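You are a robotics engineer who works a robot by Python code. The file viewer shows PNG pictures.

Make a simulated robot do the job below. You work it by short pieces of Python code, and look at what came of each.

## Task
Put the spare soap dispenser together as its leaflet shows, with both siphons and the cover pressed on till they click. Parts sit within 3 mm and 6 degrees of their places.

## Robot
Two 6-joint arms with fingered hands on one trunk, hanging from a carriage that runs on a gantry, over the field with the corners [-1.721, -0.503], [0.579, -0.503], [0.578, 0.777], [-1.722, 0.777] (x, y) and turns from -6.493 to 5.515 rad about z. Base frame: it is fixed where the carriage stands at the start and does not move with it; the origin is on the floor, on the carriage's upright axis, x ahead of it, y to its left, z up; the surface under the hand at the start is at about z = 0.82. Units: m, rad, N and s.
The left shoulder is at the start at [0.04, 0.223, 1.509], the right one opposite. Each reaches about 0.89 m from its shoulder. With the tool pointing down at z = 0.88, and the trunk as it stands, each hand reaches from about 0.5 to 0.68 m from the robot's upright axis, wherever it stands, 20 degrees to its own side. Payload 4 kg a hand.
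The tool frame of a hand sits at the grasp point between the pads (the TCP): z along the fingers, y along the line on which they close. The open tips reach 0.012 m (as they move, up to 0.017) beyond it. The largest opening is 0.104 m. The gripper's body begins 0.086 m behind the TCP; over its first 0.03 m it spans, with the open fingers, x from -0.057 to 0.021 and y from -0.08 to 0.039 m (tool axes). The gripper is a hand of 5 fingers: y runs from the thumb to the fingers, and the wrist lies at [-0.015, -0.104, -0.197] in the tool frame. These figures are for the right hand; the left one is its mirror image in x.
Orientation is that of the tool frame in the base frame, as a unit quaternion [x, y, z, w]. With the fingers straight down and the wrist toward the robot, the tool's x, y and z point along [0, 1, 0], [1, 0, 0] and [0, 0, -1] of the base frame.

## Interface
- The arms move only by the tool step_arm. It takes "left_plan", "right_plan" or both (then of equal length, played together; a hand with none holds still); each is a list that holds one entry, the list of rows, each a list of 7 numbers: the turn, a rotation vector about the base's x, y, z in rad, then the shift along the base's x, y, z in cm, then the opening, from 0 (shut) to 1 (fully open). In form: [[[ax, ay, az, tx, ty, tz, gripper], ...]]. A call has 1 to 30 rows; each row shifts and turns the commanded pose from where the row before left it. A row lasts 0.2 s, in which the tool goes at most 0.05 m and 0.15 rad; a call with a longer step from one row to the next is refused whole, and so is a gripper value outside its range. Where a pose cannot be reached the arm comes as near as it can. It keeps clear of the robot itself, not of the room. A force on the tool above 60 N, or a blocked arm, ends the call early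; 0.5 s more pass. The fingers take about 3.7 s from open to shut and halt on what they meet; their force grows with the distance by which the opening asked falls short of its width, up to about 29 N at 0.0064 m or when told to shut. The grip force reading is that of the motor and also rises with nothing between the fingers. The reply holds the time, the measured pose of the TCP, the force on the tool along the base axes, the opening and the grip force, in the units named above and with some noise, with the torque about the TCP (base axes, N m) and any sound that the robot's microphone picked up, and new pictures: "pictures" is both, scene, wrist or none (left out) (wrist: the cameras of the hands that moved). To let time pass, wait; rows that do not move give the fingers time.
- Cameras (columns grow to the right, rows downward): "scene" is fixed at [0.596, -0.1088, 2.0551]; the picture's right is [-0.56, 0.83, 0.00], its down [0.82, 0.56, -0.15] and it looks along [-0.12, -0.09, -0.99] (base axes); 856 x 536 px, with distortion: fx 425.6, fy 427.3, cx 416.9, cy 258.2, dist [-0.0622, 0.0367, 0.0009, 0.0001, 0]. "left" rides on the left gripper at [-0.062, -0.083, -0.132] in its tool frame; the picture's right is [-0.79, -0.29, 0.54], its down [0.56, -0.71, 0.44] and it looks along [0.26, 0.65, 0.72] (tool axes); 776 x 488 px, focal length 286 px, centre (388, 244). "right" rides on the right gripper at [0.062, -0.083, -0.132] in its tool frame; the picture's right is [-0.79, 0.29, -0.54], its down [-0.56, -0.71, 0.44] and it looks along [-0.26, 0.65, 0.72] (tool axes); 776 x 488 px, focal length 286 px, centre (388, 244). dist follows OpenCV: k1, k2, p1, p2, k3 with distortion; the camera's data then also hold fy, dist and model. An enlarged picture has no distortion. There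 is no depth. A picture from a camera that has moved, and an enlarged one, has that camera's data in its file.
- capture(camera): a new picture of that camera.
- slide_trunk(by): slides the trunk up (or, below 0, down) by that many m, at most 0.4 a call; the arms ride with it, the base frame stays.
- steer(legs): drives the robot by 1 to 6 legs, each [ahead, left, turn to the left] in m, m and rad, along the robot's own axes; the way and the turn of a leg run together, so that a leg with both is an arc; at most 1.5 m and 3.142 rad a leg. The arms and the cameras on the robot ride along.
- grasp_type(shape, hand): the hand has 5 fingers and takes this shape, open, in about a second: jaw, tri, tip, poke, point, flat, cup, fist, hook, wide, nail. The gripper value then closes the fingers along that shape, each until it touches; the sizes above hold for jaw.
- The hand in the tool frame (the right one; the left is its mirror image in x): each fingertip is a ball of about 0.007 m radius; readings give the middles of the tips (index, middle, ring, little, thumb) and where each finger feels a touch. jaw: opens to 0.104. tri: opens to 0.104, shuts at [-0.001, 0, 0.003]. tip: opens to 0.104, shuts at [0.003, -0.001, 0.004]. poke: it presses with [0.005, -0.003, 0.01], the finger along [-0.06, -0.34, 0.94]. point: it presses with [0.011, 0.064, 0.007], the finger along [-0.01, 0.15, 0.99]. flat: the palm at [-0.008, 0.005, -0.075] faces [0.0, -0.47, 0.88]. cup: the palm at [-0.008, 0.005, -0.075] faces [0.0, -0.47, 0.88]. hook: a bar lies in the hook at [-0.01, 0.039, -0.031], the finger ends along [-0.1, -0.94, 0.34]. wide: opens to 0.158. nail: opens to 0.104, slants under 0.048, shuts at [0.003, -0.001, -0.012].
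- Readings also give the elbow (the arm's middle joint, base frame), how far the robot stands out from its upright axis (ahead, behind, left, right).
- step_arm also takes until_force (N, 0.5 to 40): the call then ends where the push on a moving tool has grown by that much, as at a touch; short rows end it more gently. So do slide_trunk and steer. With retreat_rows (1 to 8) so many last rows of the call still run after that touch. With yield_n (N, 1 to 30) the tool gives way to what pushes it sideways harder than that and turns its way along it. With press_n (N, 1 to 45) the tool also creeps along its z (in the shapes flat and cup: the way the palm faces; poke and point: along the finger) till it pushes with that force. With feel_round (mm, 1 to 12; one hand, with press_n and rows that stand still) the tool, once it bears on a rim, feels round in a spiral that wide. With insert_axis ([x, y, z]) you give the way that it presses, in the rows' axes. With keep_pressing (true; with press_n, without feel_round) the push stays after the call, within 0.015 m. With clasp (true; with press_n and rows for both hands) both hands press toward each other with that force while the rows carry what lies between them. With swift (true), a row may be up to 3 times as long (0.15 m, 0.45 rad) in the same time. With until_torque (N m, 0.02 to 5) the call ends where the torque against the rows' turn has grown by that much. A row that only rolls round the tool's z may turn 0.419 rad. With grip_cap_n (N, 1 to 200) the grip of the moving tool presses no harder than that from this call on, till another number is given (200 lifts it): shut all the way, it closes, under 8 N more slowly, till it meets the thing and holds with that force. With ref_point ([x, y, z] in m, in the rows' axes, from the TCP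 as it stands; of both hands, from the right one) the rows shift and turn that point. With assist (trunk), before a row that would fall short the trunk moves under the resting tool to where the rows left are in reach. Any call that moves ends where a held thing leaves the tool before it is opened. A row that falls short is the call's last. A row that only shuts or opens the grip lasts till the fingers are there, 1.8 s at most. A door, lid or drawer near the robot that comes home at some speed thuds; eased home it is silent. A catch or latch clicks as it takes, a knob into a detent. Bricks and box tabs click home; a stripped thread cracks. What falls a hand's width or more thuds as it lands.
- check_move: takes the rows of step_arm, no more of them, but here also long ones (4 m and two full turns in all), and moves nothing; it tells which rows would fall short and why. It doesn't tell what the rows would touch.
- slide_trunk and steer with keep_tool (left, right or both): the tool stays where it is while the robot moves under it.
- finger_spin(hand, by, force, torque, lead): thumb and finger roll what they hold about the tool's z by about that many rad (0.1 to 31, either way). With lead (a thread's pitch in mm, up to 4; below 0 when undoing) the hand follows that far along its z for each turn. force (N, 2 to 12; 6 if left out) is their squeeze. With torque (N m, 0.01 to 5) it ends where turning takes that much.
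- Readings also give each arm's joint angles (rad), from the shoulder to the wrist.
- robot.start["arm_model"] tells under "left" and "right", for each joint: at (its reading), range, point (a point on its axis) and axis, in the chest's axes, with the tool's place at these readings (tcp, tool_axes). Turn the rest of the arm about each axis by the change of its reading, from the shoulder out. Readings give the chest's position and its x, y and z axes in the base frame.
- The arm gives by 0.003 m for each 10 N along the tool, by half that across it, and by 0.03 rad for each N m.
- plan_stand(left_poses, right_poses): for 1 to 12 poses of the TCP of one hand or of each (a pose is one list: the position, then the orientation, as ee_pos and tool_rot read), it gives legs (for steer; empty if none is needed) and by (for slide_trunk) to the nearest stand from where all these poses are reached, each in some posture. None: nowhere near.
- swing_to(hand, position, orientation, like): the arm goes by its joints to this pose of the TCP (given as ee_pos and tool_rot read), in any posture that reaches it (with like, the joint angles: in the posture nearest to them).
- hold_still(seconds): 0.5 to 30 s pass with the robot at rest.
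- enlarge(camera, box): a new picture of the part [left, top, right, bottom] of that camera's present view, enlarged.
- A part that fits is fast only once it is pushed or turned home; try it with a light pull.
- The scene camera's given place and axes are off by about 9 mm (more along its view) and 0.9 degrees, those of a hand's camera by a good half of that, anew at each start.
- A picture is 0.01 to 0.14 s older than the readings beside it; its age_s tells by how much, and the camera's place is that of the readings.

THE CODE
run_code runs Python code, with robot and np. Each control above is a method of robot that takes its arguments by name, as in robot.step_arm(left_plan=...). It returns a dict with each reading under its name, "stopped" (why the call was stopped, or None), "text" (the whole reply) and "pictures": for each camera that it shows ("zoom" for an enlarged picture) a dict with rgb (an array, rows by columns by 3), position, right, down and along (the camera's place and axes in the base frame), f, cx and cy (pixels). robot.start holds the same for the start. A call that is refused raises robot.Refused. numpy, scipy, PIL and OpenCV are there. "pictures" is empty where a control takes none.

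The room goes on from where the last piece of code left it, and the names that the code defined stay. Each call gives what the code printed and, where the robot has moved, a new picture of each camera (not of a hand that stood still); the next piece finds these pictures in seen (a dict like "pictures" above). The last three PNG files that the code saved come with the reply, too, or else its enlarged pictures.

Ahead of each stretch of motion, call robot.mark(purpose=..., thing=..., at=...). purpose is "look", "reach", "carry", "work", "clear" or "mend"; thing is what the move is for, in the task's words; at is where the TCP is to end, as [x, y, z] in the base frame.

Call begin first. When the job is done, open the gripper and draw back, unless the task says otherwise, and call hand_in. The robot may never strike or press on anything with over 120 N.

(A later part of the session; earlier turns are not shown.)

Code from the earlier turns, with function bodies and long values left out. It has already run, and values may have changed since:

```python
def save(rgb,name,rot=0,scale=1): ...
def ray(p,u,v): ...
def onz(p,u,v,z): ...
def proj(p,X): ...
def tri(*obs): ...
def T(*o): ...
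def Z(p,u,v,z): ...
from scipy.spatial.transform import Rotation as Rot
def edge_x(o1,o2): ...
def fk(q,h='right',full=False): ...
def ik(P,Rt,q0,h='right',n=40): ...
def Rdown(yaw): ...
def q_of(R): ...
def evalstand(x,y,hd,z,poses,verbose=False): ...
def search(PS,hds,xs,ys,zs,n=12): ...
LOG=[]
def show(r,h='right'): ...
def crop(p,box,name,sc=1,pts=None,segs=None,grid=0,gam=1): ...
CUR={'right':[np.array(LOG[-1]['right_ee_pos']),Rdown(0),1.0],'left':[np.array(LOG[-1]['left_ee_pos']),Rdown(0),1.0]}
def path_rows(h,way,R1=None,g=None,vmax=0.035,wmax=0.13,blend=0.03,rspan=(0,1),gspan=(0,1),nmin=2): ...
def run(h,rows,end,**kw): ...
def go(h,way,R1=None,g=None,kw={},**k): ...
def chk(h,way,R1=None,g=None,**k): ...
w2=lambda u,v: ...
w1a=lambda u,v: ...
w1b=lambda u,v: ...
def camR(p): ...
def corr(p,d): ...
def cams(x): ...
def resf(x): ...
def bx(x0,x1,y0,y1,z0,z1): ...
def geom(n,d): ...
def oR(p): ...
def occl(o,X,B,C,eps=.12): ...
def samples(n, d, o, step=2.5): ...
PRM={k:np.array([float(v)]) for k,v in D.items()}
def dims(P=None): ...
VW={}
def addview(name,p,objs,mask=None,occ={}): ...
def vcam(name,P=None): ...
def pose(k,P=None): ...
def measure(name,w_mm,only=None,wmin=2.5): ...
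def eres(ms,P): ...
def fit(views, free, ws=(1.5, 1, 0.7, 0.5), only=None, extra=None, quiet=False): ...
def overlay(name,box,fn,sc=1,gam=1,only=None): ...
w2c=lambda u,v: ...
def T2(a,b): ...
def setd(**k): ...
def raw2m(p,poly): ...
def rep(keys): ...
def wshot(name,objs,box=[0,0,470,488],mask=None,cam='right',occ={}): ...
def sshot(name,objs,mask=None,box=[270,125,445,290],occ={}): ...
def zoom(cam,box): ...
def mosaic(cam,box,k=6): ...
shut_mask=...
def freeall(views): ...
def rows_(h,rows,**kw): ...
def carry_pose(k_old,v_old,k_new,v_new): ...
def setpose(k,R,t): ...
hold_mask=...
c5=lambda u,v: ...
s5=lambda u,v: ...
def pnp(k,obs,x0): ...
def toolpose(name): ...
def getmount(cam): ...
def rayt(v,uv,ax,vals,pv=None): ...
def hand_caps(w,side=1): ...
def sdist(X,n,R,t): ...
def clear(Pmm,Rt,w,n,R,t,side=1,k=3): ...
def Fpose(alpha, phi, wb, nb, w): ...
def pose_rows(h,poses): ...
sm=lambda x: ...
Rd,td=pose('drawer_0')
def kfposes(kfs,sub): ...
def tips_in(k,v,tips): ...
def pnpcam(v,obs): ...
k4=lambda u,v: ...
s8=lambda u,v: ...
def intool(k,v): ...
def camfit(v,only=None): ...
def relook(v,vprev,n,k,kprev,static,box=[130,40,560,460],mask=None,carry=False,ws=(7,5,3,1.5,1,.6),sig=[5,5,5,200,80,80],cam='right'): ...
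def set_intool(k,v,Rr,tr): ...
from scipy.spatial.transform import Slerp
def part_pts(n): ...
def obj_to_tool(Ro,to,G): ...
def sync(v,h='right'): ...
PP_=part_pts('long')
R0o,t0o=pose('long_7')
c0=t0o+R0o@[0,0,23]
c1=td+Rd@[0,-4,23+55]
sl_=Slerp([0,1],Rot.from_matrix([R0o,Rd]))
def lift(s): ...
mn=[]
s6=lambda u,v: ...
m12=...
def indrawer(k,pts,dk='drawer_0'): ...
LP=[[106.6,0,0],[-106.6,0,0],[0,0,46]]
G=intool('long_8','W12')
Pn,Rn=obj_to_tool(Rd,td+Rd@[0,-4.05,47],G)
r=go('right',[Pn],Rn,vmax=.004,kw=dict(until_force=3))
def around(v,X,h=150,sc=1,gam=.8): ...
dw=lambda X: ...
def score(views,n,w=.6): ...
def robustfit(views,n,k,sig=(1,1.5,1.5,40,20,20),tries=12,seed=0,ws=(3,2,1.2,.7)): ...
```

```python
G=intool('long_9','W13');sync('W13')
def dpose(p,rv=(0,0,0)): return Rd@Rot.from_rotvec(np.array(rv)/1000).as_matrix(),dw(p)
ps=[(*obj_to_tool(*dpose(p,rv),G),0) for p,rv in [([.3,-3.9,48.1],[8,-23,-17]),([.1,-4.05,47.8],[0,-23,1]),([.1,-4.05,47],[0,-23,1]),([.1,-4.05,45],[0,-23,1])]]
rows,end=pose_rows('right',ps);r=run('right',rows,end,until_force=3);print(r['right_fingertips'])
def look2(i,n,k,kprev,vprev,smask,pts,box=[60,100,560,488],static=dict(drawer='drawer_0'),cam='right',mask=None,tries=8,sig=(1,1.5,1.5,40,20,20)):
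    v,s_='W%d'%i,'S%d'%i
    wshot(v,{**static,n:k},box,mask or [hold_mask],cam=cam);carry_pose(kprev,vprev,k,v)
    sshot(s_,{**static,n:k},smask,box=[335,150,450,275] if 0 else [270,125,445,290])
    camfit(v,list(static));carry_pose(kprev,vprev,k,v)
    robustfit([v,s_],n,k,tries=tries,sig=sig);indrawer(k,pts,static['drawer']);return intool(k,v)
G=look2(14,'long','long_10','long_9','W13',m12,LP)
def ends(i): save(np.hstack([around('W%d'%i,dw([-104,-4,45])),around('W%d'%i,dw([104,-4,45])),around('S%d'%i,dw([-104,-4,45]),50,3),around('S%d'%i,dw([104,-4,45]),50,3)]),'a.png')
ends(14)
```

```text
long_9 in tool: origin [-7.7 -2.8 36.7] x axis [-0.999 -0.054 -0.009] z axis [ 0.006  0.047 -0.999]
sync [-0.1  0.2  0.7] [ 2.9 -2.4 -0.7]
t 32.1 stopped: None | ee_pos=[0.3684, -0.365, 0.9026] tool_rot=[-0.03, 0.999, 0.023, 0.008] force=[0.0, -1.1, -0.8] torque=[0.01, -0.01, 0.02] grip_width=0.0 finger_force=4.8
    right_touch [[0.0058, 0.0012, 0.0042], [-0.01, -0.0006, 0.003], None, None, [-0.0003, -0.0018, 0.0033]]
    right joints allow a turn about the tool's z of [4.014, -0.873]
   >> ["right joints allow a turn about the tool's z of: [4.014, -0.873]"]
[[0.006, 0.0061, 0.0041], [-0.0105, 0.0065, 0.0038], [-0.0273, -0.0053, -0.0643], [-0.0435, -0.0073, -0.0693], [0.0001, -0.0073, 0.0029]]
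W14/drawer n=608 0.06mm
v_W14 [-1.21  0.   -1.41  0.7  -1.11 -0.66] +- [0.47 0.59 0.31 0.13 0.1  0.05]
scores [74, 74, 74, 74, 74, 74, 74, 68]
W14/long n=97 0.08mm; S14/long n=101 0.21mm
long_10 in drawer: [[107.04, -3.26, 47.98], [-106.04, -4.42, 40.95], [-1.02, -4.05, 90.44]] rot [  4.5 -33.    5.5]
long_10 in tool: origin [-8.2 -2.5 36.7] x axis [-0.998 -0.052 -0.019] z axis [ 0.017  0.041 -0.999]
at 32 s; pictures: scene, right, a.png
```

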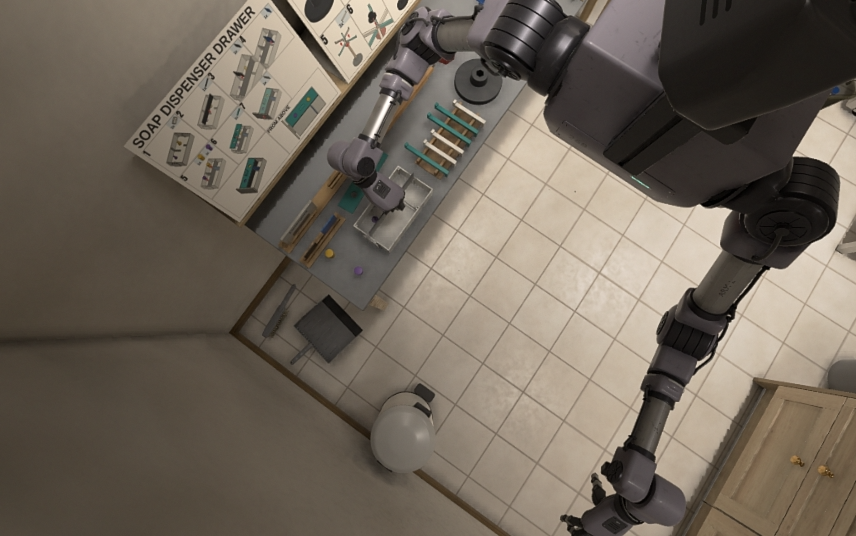

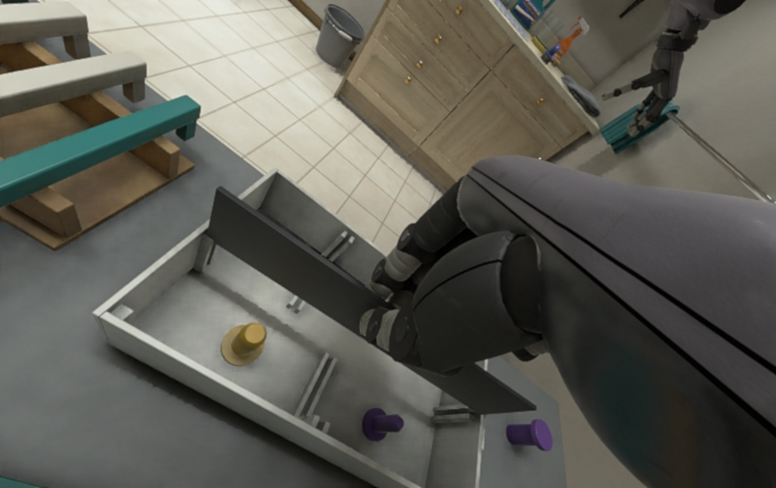

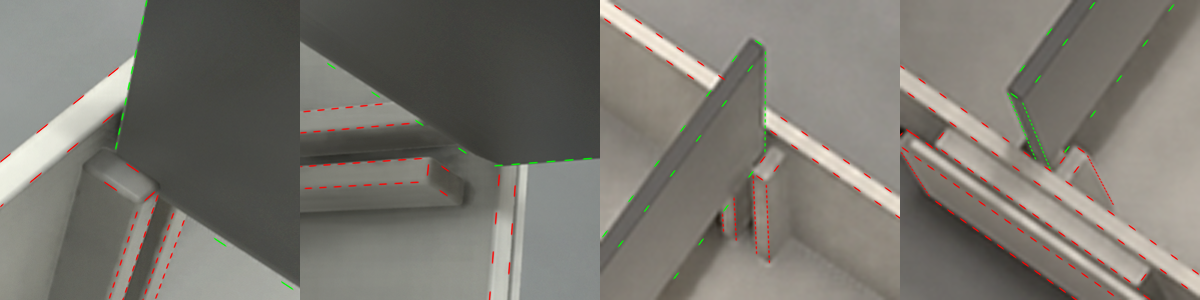

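```python
sync('W14')
ps=[(*obj_to_tool(*dpose(p,rv),G),0) for p,rv in [([.1,-4.1,44.3],[2,-30,0]),([0,-4.1,43.3],[0,-20,0]),([0,-4.1,41.8],[0,-10,0]),([0,-4.1,40],[0,-3,0])]]
rows,end=pose_rows('right',ps);r=run('right',rows,end,until_force=2.5);print(r['right_fingertips'])
G=look2(15,'long','long_11','long_10','W14',m12,LP);ends(15)
```

```text
sync [-0.1 -0.1 -0.5] [-2.1  0.3  2.5]
t 33.4 stopped: None | ee_pos=[0.3677, -0.364, 0.8986] tool_rot=[-0.029, 0.999, 0.022, -0.009] force=[-1.9, 0.2, 0.3] torque=[0.0, -0.03, -0.03] grip_width=0.0 finger_force=4.9
    right_touch [[0.0058, 0.0006, 0.0043], [-0.0098, 0.0004, 0.003], None, None, [0.0008, -0.0019, 0.0028]]
    right joints allow a turn about the tool's z of [4.014, -0.698]
   >> ["right joints allow a turn about the tool's z of: [4.014, -0.698]"]
[[0.006, 0.0061, 0.0041], [-0.0105, 0.0065, 0.0038], [-0.0273, -0.0053, -0.0643], [-0.0435, -0.0073, -0.0693], [0.0001, -0.0073, 0.0029]]
W15/drawer n=604 0.08mm
v_W15 [-1.94 -1.23  0.64  0.22 -1.06 -0.5 ] +- [0.48 0.58 0.3  0.12 0.1  0.05]
scores [72, 72, 72, 72, 72, 72, 72, 35]
W15/long n=71 0.07mm; S15/long n=100 0.21mm
long_11 in drawer: [[107.41, -2.59, 45.25], [-105.58, -4.81, 35.94], [-1.09, -3.55, 86.55]] rot [ -3.5 -43.7  10.3]
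long_11 in tool: origin [-9.6 -2.8 36.3] x axis [-0.997 -0.044 -0.061] z axis [ 0.059  0.048 -0.997]
at 33 s; pictures: scene, right, a.png
```

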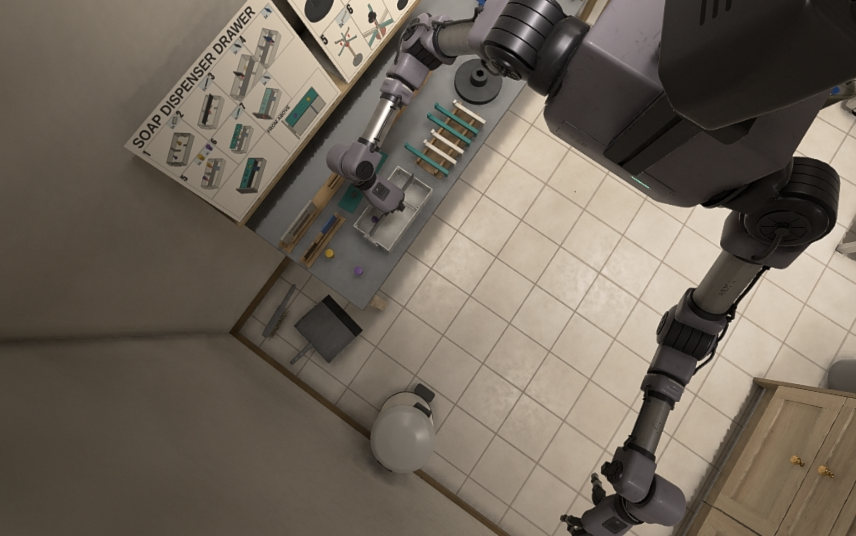

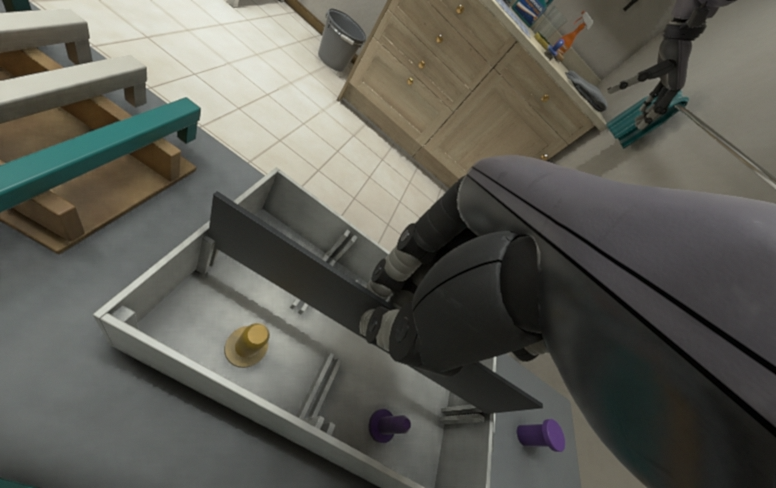

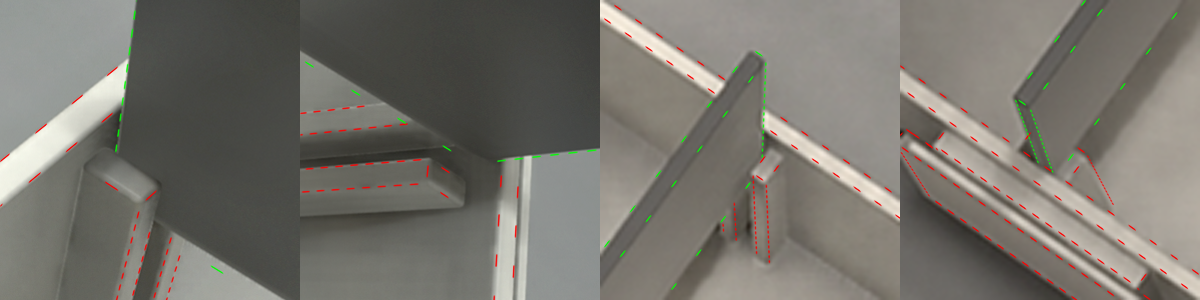

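```python
def drawerfit(sv,i):
    global Rd,td,DK
    k='drawer_%d'%i;PRM[k]=PRM[DK].copy();VW[sv]['objs']['drawer']=k
    fit([sv],{k:[3,3,0,0,0,30]},ws=(2,1,.6),only=['drawer'],quiet=True);print('drawer moved',(PRM[k]-PRM['drawer_0']).round(2));DK=k;Rd,td=pose(k);return k
DK='drawer_0'
for i in (12,14,15): drawerfit('S%d'%i,i)
VW['W15']['objs']['drawer']=DK;camfit('W15',['drawer']);fit(['W15','S15'],{'long_11':[3,3,3,100,50,50]},ws=(1,.6),only=['long']);indrawer('long_11',LP,DK);G=intool('long_11','W15')
def look2(i,n,k,kprev,vprev,smask,pts,box=[60,100,560,488],static={},cam='right',mask=None,tries=8,sig=(1,1.5,1.5,40,20,20),occ={}):
    v,s_='W%d'%i,'S%d'%i
    wshot(v,{**static,n:k},box,mask or [hold_mask],cam=cam,occ=occ);carry_pose(kprev,vprev,k,v)
    sshot(s_,{**static,n:k},smask,occ=occ)
    VW[v]['objs']['drawer']=drawerfit(s_,i)
    camfit(v,list(static)+['drawer']);carry_pose(kprev,vprev,k,v)
    robustfit([v,s_],n,k,tries=tries,sig=sig);indrawer(k,pts,DK);return intool(k,v)
sync('W15')
R,t=pose('long_11');p0=Rd.T@(t-td);rv0=Rot.from_matrix(Rd.T@R).as_rotvec()*1000
p1=np.array([.5,-4.6,p0[2]-1.0]);rv1=np.array([0,rv0[1]+10,-4])
ps=[(*obj_to_tool(*dpose(p0+(p1-p0)*s_,rv0+(rv1-rv0)*s_),G),0) for s_ in (.25,.5,.75,1)]
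rows,end=pose_rows('right',ps);r=run('right',rows,end,until_force=3);print(r['right_fingertips'])
G=look2(16,'long','long_12','long_11','W15',m12,LP);ends(16)
```

```text
drawer moved [-0.02 -0.03  0.    0.    0.    0.57]
drawer moved [-0.02 -0.03  0.    0.    0.    0.42]
drawer moved [ 0.46 -0.09  0.    0.    0.    0.47]
W15/drawer n=603 0.08mm
v_W15 [-1.7  -1.4   0.34  0.56 -0.7  -0.48] +- [0.48 0.58 0.31 0.12 0.1  0.05]
W15/long n=93 0.07mm; S15/long n=100 0.19mm
long_11 in drawer: [[107.26, -2.32, 45.41], [-105.72, -4.27, 35.8], [-1.3, -3.53, 86.56]] rot [  5.  -45.    9.2]
long_11 in tool: origin [-9.5 -2.4 36.4] x axis [-0.997 -0.045 -0.062] z axis [ 0.06   0.04  -0.997]
sync [-0.   0.4  0.3] [1.4 1.4 4.6]
t 34.5 stopped: None | ee_pos=[0.3682, -0.3659, 0.8961] tool_rot=[-0.019, 1.0, 0.019, -0.011] force=[1.4, 0.0, 0.7] torque=[0.04, -0.02, -0.01] grip_width=0.0 finger_force=4.5
    right_touch [[0.0061, 0.0011, 0.0045], [-0.0096, -0.0005, 0.0039], None, None, [-0.0002, -0.0016, 0.0028]]
    right joints allow a turn about the tool's z of [4.014, -0.698]
   >> ["right joints allow a turn about the tool's z of: [4.014, -0.698]"]
[[0.006, 0.0061, 0.0041], [-0.0109, 0.0064, 0.0045], [-0.0273, -0.0053, -0.0643], [-0.0435, -0.0073, -0.0693], [0.0001, -0.0073, 0.0029]]
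drawer moved [ 0.95 -0.13  0.    0.    0.    0.58]
W16/drawer n=599 0.08mm
v_W16 [ 2.78 -3.92 -5.4   0.14 -0.28  0.96] +- [0.48 0.57 0.31 0.12 0.1  0.05]
scores [72, 72, 72, 72, 72, 71, 70, 44]
W16/long n=91 0.11mm; S16/long n=101 0.25mm
long_12 in drawer: [[106.32, -3.87, 40.65], [-106.86, -4.12, 37.97], [-0.85, -5.17, 85.29]] rot [ 25.6 -12.6   1.3]
long_12 in tool: origin [-9.  -1.5 36.5] x axis [-0.998 -0.044 -0.036] z axis [ 0.035  0.012 -0.999]
at 34 s; pictures: scene, a.png
```

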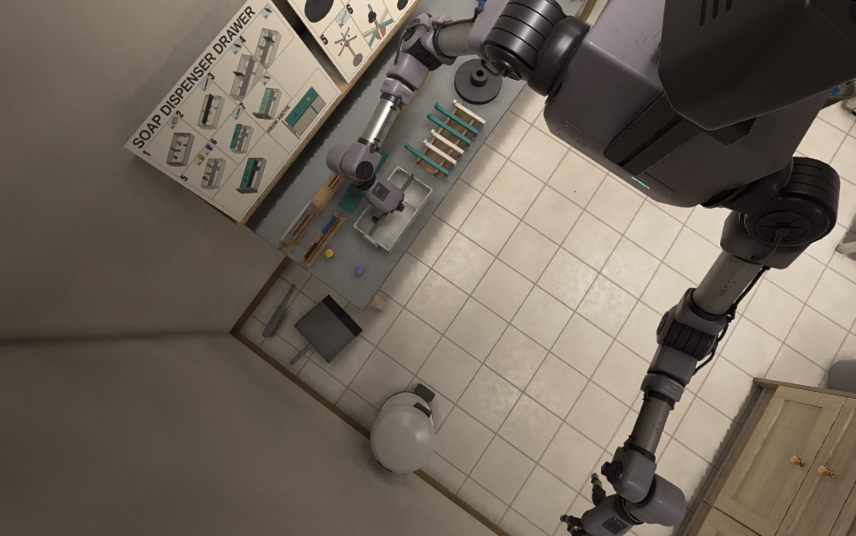

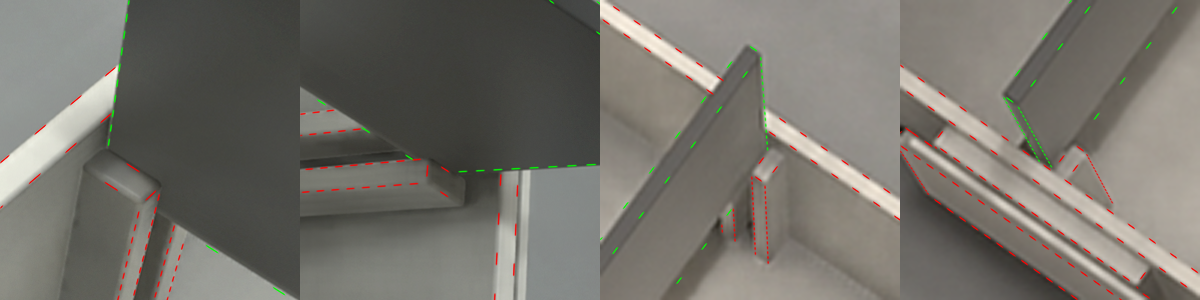

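```python
sync('W16')
def cur_in_drawer(k):
    R,t=pose(k);return Rd.T@(t-td),Rot.from_matrix(Rd.T@R).as_rotvec()*1000
p0,rv0=cur_in_drawer('long_12')
ps=[(*obj_to_tool(*dpose([0,-4.05,z],rv0*f),G),0) for z,f in [(37,.6),(33,.25),(28,.1),(23,0),(18,0),(13,0),(9,0),(6,0),(4,0),(3,0),(2.2,0)]]
rows,end=pose_rows('right',ps);r=run('right',rows,end,until_force=4);print(r['right_fingertips'])
G=look2(17,'long','long_13','long_12','W16',m12,LP,tries=3);ends(17)
```

```text
sync [ 0.1 -0.3 -0.2] [-1.4 -4.   3.3]
t 36.8 stopped: None | ee_pos=[0.3695, -0.365, 0.8616] tool_rot=[-0.02, 1.0, 0.007, -0.021] force=[0.4, 0.2, 3.4] torque=[-0.01, -0.01, 0.01] grip_width=0.0 finger_force=5.5
    right_touch [[0.0066, 0.0008, 0.0037], [-0.011, 0.0002, 0.0035], None, None, [0.0002, -0.0035, 0.0025]]
    right joints allow a turn about the tool's z of [4.363, -0.873]
   >> ["right joints allow a turn about the tool's z of: [4.363, -0.873]"]
[[0.006, 0.0061, 0.0041], [-0.0109, 0.0064, 0.0045], [-0.0273, -0.0053, -0.0643], [-0.0435, -0.0073, -0.0693], [0.0001, -0.0073, 0.0029]]
drawer moved [ 0.22 -0.21  0.    0.    0.    1.02]
W17/drawer n=583 0.07mm
v_W17 [-1.53 -0.14  0.68  0.33 -0.84  0.25] +- [0.48 0.55 0.28 0.1  0.08 0.04]
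scores [43, 42, 31]
W17/long n=64 0.08mm; S17/long n=54 0.41mm
long_13 in drawer: [[106.95, -3.9, 4.13], [-106.25, -3.98, 4.29], [0.38, -4.0, 50.21]] rot [1.3 0.7 0.4]
long_13 in tool: origin [-8.9 -1.5 36.2] x axis [-0.998 -0.036 -0.043] z axis [ 0.042  0.014 -0.999]
at 37 s; pictures: scene, right, a.png
```

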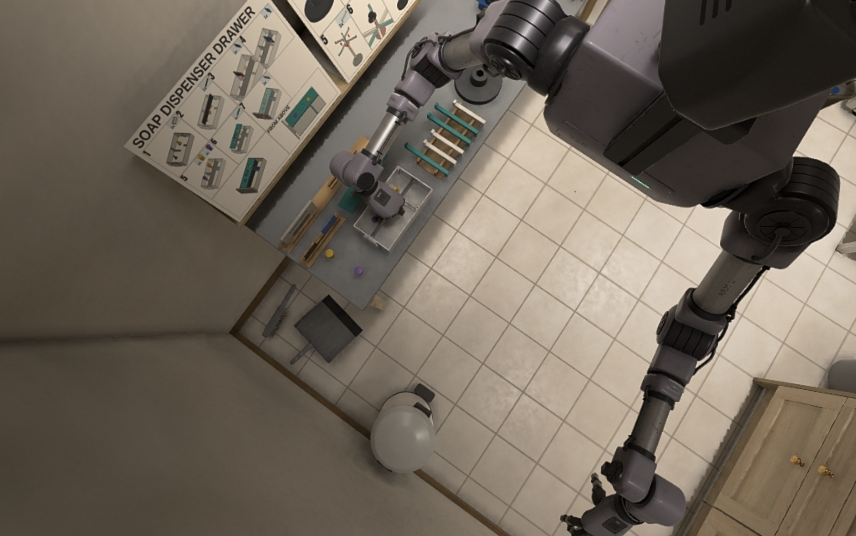

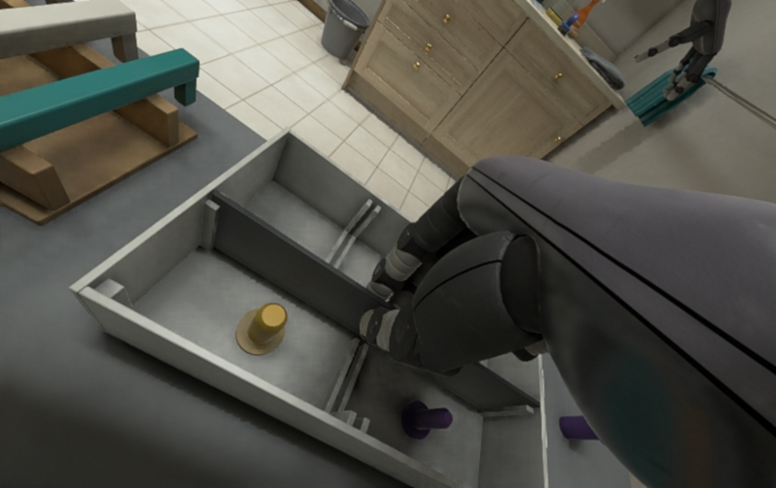

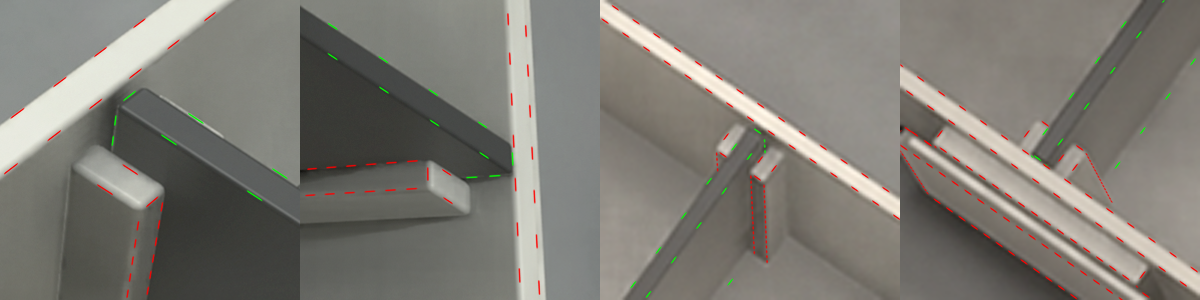

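```python
setd(fl=4)
sync('W17')
P=CUR['right'][0]
robot.mark(purpose='clear',thing='long dividing wall',at=(P+[0,0,.045]).round(4).tolist())
r=rows_('right',[[0,0,0,0,0,0,.16],[0,0,0,0,0,1.0,.16],[0,0,0,0,0,1.8,.16],[0,0,-.05,.3,0,1.7,.16]])
Rk,tk=pose('dark_0');Pg=(tk+[1,0,40-12+3.5])/1000;print(Pg)
robot.mark(purpose='reach',thing='dark divider',at=Pg.round(4).tolist())
def yaw_of(R): return np.degrees(np.arctan2(R[1,1],R[0,1]))
def go_yaw(h,way,yaw1,R1=None,g=None,rspan=(0,1),kw={},n=None,blend=.03,gspan=(0,1),dry=False):
    # like go(), but turns through the given (unwrapped) yaw
    P0,R0_,g0=CUR[h];y0=yaw_of(R0_);R1=Rdown(yaw1) if R1 is None else R1
    e0=Rot.from_matrix(Rdown(y0).T@R0_).as_rotvec();e1=Rot.from_matrix(Rdown(yaw1).T@R1).as_rotvec()
    for n in range(4,31):
        rows,end=path_rows(h,way,None,g,nmin=n,blend=blend,gspan=gspan)
        if len(rows)!=n: continue
        v=np.minimum(1,np.minimum(np.arange(n)+1,n-np.arange(n))/2.5);u=np.clip((np.cumsum(v)/v.sum()-rspan[0])/(rspan[1]-rspan[0]),0,1);R=R0_
        for row,s_ in zip(rows,u):
            Rn=Rdown(y0+(yaw1-y0)*s_)@Rot.from_rotvec(e0+(e1-e0)*s_).as_matrix();row[:3]=map(float,Rot.from_matrix(Rn@R.T).as_rotvec());R=Rn
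        if max(np.linalg.norm(r[:3]) for r in rows)<=.148:break
    end[1]=R1
    c=robot.check_move(**{h+'_plan':[rows]})['text']
    if dry or not c.startswith('every row'): print(n,c);return None
    return run(h,rows,end,**kw)
r=go_yaw('right',[[Pg[0],Pg[1],.912],Pg],-90,rspan=(0,.85),blend=.025);print(r['right_fingertips'])
W18=wshot('W18',dict(dark='dark_0',ys='ys_0',blue='blue_0'),[200,150,560,488],[shut_mask])
camfit('W18');tips_in('dark_0','W18',r['right_fingertips']);intool('dark_0','W18')
overlay('W18',[0,0,2200,2100],'a.png',.4)
```

```text
sync [-0.  -0.   1.7] [ 3.1  7.6 -7.1]
t 39.1 stopped: None | ee_pos=[0.3729, -0.3647, 0.9057] tool_rot=[0.004, 1.0, 0.006, -0.022] force=[-0.1, -0.2, -0.6] torque=[0.0, 0.02, 0.0] grip_width=0.0156 finger_force=0.1
    right joints allow a turn about the tool's z of [4.014, -0.698]
   >> ["right joints allow a turn about the tool's z of: [4.014, -0.698]"]
[ 0.6152 -0.4854  0.8583]
t 45.0 stopped: None | ee_pos=[0.6146, -0.4855, 0.8557] tool_rot=[1.0, -0.001, -0.002, -0.002] force=[0.2, 0.7, -0.3] torque=[-0.01, 0.01, -0.02] grip_width=0.0156 finger_force=0.0
    right joints allow a turn about the tool's z of [0.349, -2.269]
   >> ["right joints allow a turn about the tool's z of: [0.349, -2.269]"]
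[[0.0067, 0.0159, 0.0038], [-0.0104, 0.0146, 0.0034], [-0.0262, -0.0068, -0.0558], [-0.0413, -0.0102, -0.0624], [-0.001, -0.0162, 0.0033]]
W18/dark n=23 0.09mm; W18/ys n=95 0.05mm; W18/blue n=44 0.03mm
v_W18 [-3.44  3.14 -0.26  0.06  0.18  0.09] +- [1.24 1.2  0.72 0.21 0.18 0.15]
tips in dark_0 [[7.8, -15.1, 25.1], [-9.3, -13.7, 25.7], [0.1, 17.0, 25.9]]
dark_0 in tool: origin [-1.   1.  29.1] x axis [ 1.    -0.002 -0.006] z axis [-0.006 -0.006 -1.   ]
at 45 s; pictures: scene, right, a.png
```

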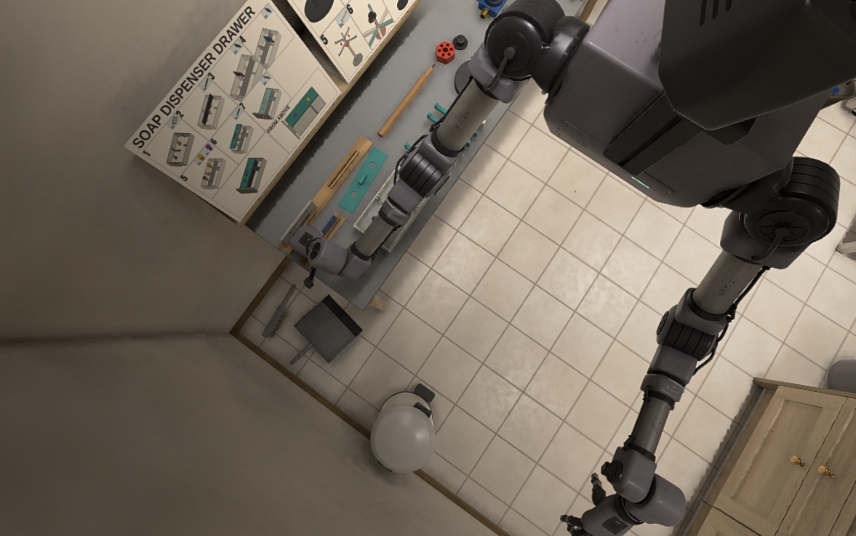

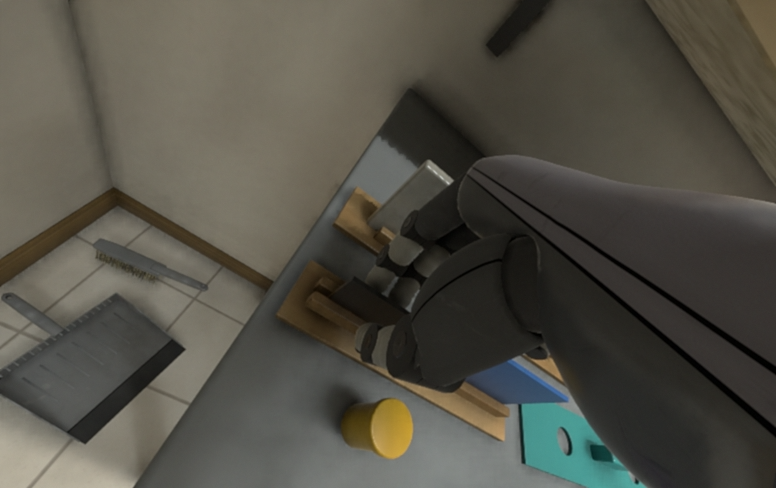

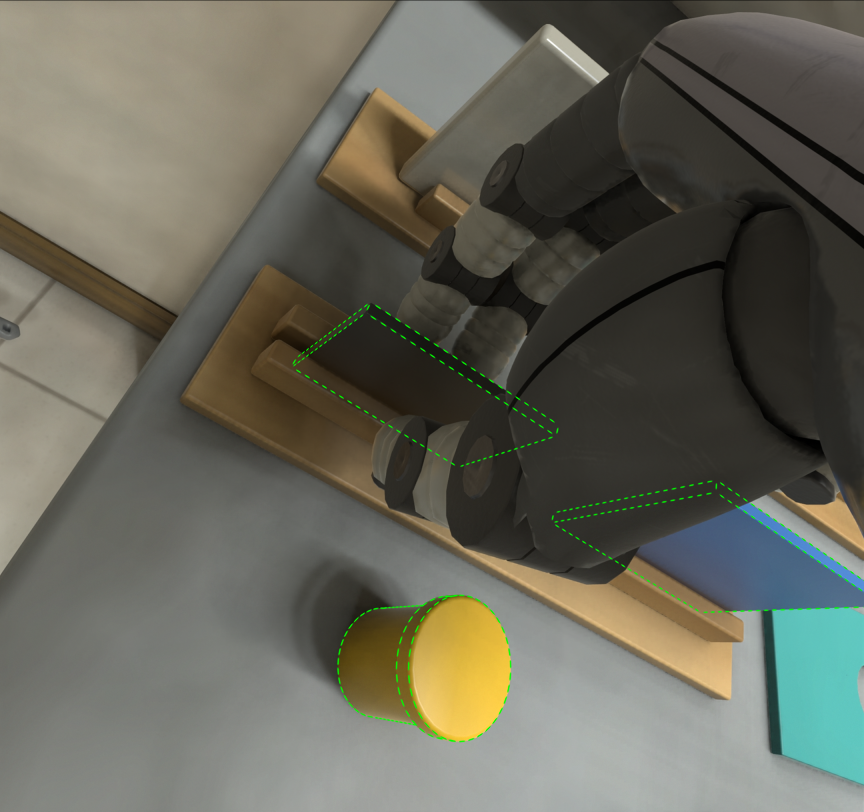

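```python
sync('W18')
r=rows_('right',[[0,0,0,0,-.09,.1,.11],[0,0,0,0,0,0,0]],grip_cap_n=4.5);print(r['right_fingertips'])
ok=r.get('right_touch') and r['right_touch'][4] is not None and r['right_finger_force']>3
RZ=lambda a:Rot.from_euler('z',a,degrees=True).as_matrix()
def dpose(p,rv=(0,0,0),yaw=0): return Rd@Rot.from_rotvec(np.array(rv)/1000).as_matrix()@RZ(yaw),dw(p)
def cur_in_drawer(k,yaw=0):
    R,t=pose(k);return Rd.T@(t-td),Rot.from_matrix(Rd.T@R@RZ(-yaw)).as_rotvec()*1000
if ok:
    G=(Rot.from_rotvec([.035,0,.02]).as_matrix()@np.diag([1.,-1,-1]),np.array([-1,-1.2,30.]))
    Pn,Rn=obj_to_tool(*dpose([0,-32.6,56],yaw=90),G);P=CUR['right'][0]
    robot.mark(purpose='carry',thing='dark divider',at=(Pn-[0,0,.052]).round(4).tolist())
    r=go_yaw('right',[P+[0,0,.07],Pn+[0,0,.018],Pn],0,Rn,rspan=(.14,.92),blend=.03);print(r['right_fingertips'])
    W19=wshot('W19',dict(drawer=DK,dark='dark_1'),[100,130,520,488],[hold_mask],occ=dict(long='long_13'))
    S19=sshot('S19',dict(drawer=DK,dark='dark_1'),occ=dict(long='long_13'))
    set_intool('dark_1','W19',*G);camfit('W19',['drawer']);set_intool('dark_1','W19',*G)
    overlay('S19',[490,230,1020,800],'b.png',1.6);save(around('W19',dw([0,-25,60]),400,1.1),'a.png')
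```

```text
sync [ 0.1  0.9 -2.4] [ 3.9  5.6 -2.7]
t 46.7 stopped: None | ee_pos=[0.615, -0.4866, 0.8578] tool_rot=[1.0, -0.001, -0.002, -0.002] force=[0.3, -0.5, 1.0] torque=[0.0, 0.01, -0.03] grip_width=0.0001 finger_force=4.5
    right_touch [[0.0064, 0.0003, 0.0051], [-0.0097, 0.0, 0.0049], None, None, [0.0002, -0.0029, 0.004]]
    right joints allow a turn about the tool's z of [0.349, -2.269]
   >> ["right joints allow a turn about the tool's z of: [0.349, -2.269]"]
[[0.006, 0.005, 0.0048], [-0.0103, 0.0065, 0.0058], [-0.0255, -0.0067, -0.0602], [-0.0416, -0.0102, -0.0647], [-0.0001, -0.0101, 0.0036]]
t 50.4 stopped: None | ee_pos=[0.3755, -0.3944, 0.9061] tool_rot=[0.698, 0.716, 0.014, 0.014] force=[0.3, 0.2, 0.3] torque=[0.01, -0.02, -0.02] grip_width=0.0001 finger_force=4.6
    right_touch [[0.006, -0.0006, 0.0046], [-0.01, -0.0002, 0.0044], None, None, [-0.0001, -0.0033, 0.0037]]
    right joints allow a turn about the tool's z of [2.618, -2.443]
   >> ["right joints allow a turn about the tool's z of: [2.618, -2.443]"]
[[0.006, 0.005, 0.0048], [-0.0095, 0.0049, 0.0053], [-0.0267, -0.0062, -0.0619], [-0.042, -0.0087, -0.0678], [-0.0001, -0.0101, 0.0036]]
W19/drawer n=484 0.07mm
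v_W19 [-1.14 -0.2  -0.02 -0.86  0.12  0.3 ] +- [0.6  0.83 0.61 0.19 0.15 0.05]
at 50 s; pictures: scene, right, b.png, a.png
```

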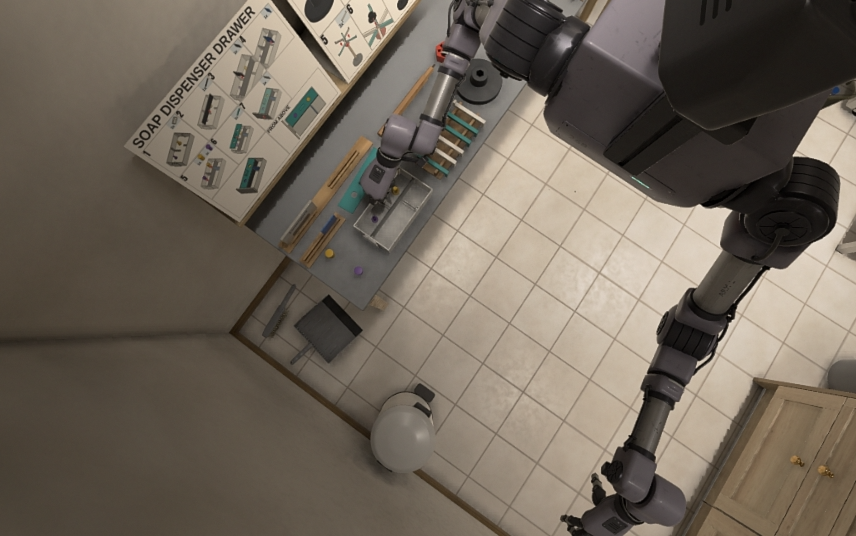

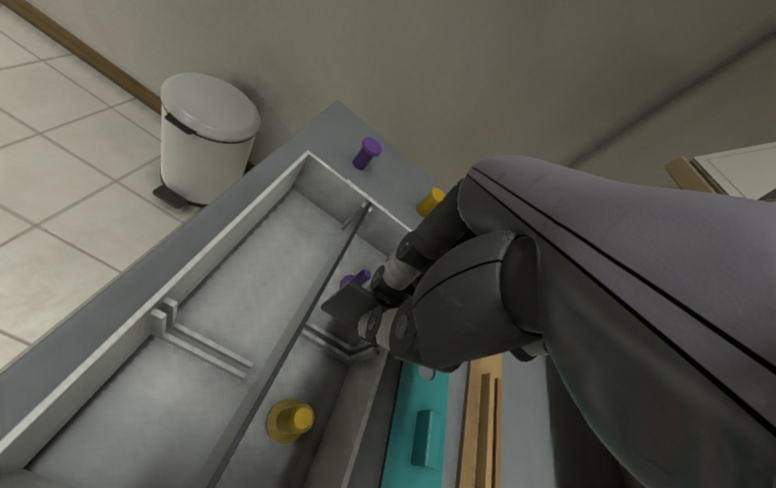

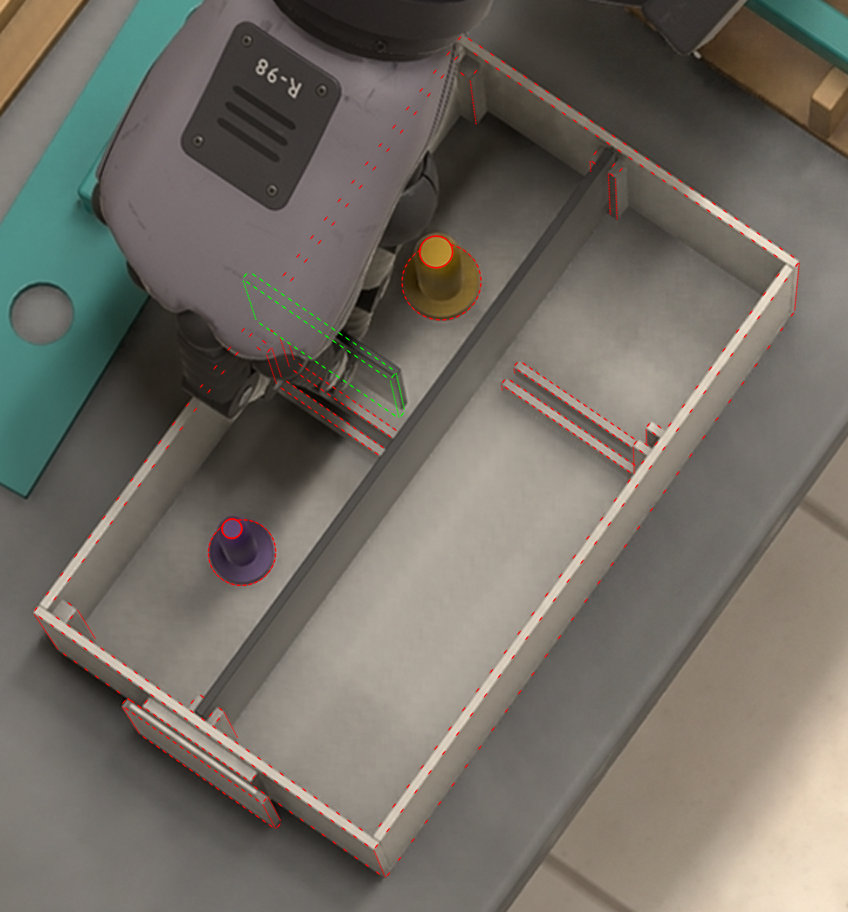

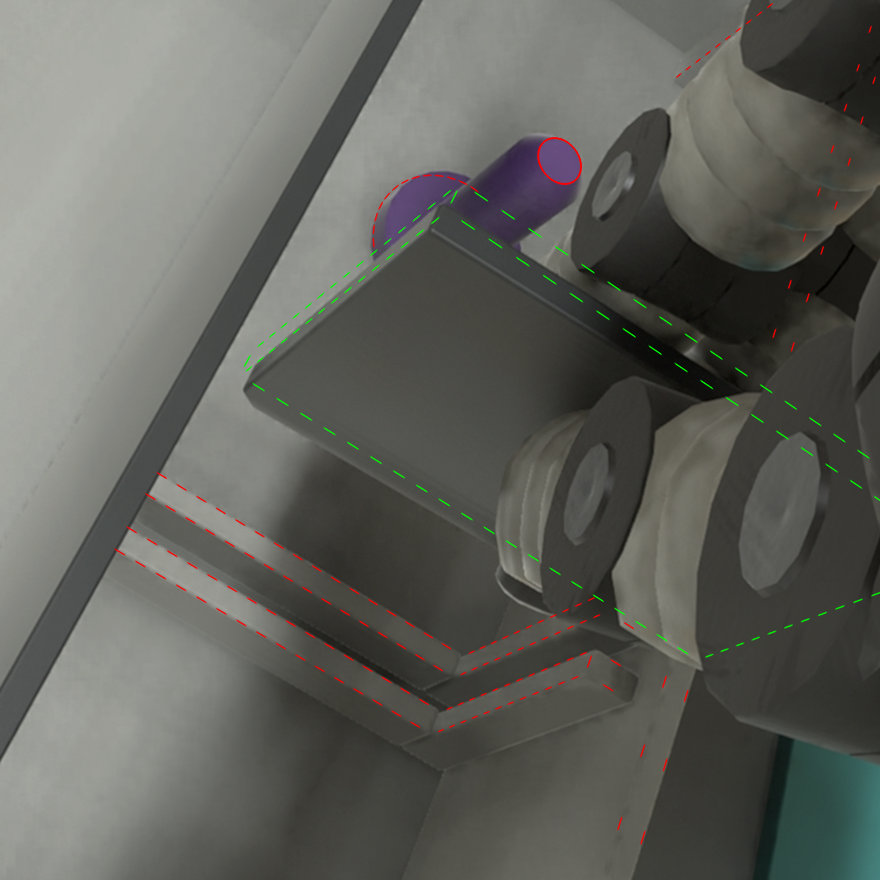

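```python
thumb_mask=[(776,230),(520,232),(470,245),(420,285),(412,308),(398,308),(382,304),(370,309),(360,316),(357,330),(359,340),(392,364),(400,371),(430,380),(452,378),(510,358),(545,364),(620,488),(776,488)]
finger_mask=[(776,150),(480,150),(412,203),(385,243),(368,275),(372,288),(412,312),(776,300)]
HM=[thumb_mask,finger_mask]
VW['W19']['mask']=[raw2m(W19,m) for m in HM]
m19=[[s6(u,v) for u,v in [(195,0),(90,180),(130,290),(175,330),(180,400),(240,425),(290,390),(345,398),(356,375),(335,345),(345,325),(368,335),(400,265),(442,215),(435,140),(500,0)]]]
VW['S19']['mask']=m19
DP=[[26.5,0,0],[-26.5,0,0],[0,0,40]]
VW['W19']['objs']['drawer']=drawerfit('S19',19);camfit('W19',['drawer'])
robustfit(['W19','S19'],'dark','dark_1',sig=(1.5,1,1.5,40,30,30));indrawer('dark_1',DP,DK);G=intool('dark_1','W19');rep(['dark_1']);tips_in('dark_1','W19',r['right_fingertips'])
PRM['long_s']=PRM['long_13'].copy()
for v in('W19','S19'): VW[v]['objs']['long']='long_s';VW[v]['occ']={}
fit(['W19','S19'],{'long_s':[0,1,1,20,10,10]},ws=(1,.6),only=['long']);indrawer('long_s',LP,DK)
save(np.hstack([around('W19',dw([0,-25,60]),300,1),around('S19',dw([0,-20,70]),60,5)]),'a.png')
```

```text
drawer moved [ 0.24 -0.15  0.    0.    0.    0.82]
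W19/drawer n=480 0.07mm
v_W19 [-1.14 -0.41  0.31 -0.84  0.08  0.32] +- [0.6  0.83 0.61 0.19 0.15 0.05]
scores [56, 54, 51, 51, 50, 50, 50, 48, 42, 39, 35, 31]
W19/dark n=61 0.06mm; S19/dark n=54 0.21mm
dark_1 in drawer: [[-3.07, -7.19, 55.08], [-2.62, -60.16, 56.75], [-3.16, -32.42, 95.9]] rot [ -30.8   18.6 1579.4]
dark_1 in tool: origin [-1.6 -2.7 29.6] x axis [0.999 0.011 0.032] z axis [ 0.032  0.031 -0.999]
dark_1 [ 374.04 -395.1    55.92   -7.58   31.43 1582.18] +- [0.12 0.08 0.13 2.09 3.07 5.3 ]
tips in dark_1 [[6.9, -6.9, 25.2], [-8.6, -7.0, 24.2], [0.6, 8.2, 25.8]]
W19/long n=92 0.09mm; S19/long n=94 0.14mm
long_s in drawer: [[106.92, -4.53, 4.08], [-106.28, -4.56, 5.33], [0.59, -4.13, 50.7]] rot [-9.1  5.9  0.1]
at 50 s; pictures: a.png
```

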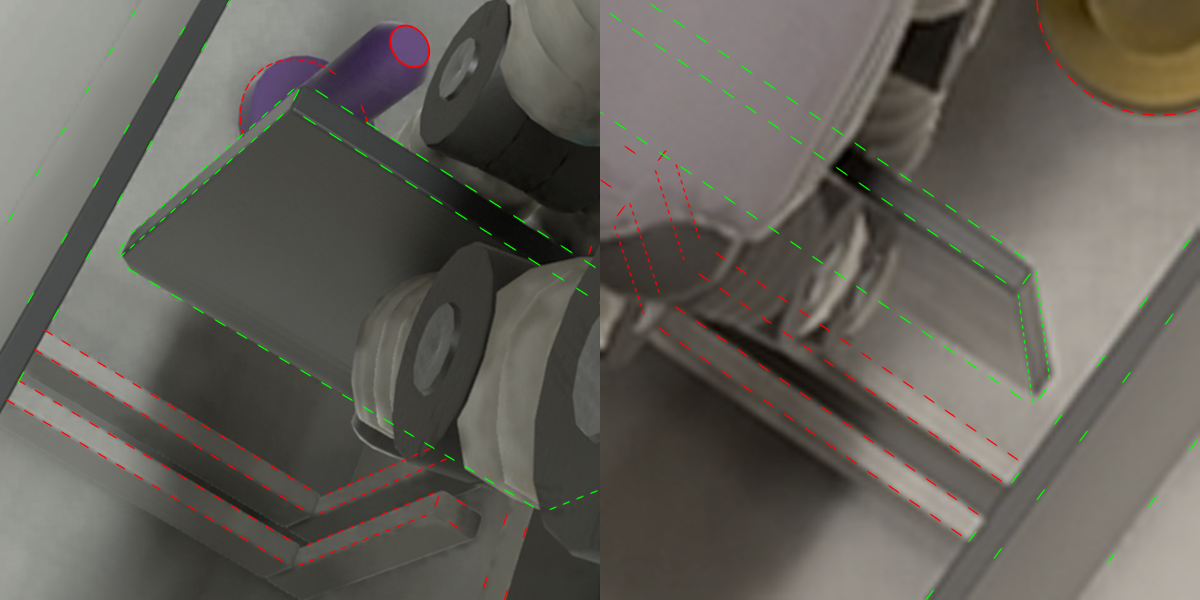

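```python
def servo(k,v,steps,yaw=0,h='right',**kw):
    # steps: (fraction of the lateral correction, z); target lateral in TGT
    sync(v,h);p0,rv0=cur_in_drawer(k,yaw);p1,rv1=np.array(TGT[0],float),np.array(TGT[1],float);Gk=intool(k,v)
    ps=[(*obj_to_tool(*dpose(np.r_[p0[:2]+(p1-p0[:2])*f,z],rv0+(rv1-rv0)*f,yaw),Gk),0) for f,z in steps]
    rows,end=pose_rows(h,ps);return run(h,rows,end,**kw)
TGT=([0,-32.6],[0,0,0])
r=servo('dark_1','W19',[(.4,55),(.85,53.5),(1,51.5),(1,49.3),(1,47.5)],90,until_force=3)
G=look2(20,'dark','dark_2','dark_1','W19',m19,DP,box=[100,130,520,488],mask=HM,occ=dict(long='long_13'),sig=(.5,.5,.5,15,15,15))
save(np.hstack([around('W20',dw([0,-30,55]),300,1),around('S20',dw([0,-20,60]),60,5)]),'a.png')
```

```text
sync [-1.4 -0.4 -0.5] [ 0.5 -2.8  1. ]
dark_1 in tool: origin [-1.6 -2.7 29.6] x axis [0.999 0.011 0.032] z axis [ 0.032  0.031 -0.999]
t 51.9 stopped: None | ee_pos=[0.3804, -0.3933, 0.8971] tool_rot=[0.701, 0.713, 0.024, 0.0] force=[-0.2, 0.7, 0.4] torque=[-0.03, 0.01, 0.01] grip_width=0.0001 finger_force=4.2
    right_touch [[0.0056, -0.0001, 0.0042], [-0.0096, -0.0007, 0.0041], None, None, [0.0001, -0.0024, 0.0042]]
    right joints allow a turn about the tool's z of [2.618, -2.443]
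   >> ["right joints allow a turn about the tool's z of: [2.618, -2.443]"]
drawer moved [ 0.25 -0.17  0.    0.    0.    1.01]
W20/drawer n=453 0.09mm
v_W20 [-0.81 -0.82  2.03  0.34 -0.69 -0.63] +- [0.62 0.88 0.64 0.19 0.15 0.05]
scores [55, 55, 55, 55, 55, 55, 54, 54]
W20/dark n=59 0.08mm; S20/dark n=52 0.26mm
dark_2 in drawer: [[1.32, -6.75, 47.0], [1.18, -59.74, 47.97], [0.93, -32.51, 87.48]] rot [ -20.6    8.2 1568.2]
dark_2 in tool: origin [-2.1 -2.7 29.3] x axis [0.998 0.016 0.054] z axis [ 0.054  0.027 -0.998]
at 52 s; pictures: scene, right, a.png
```

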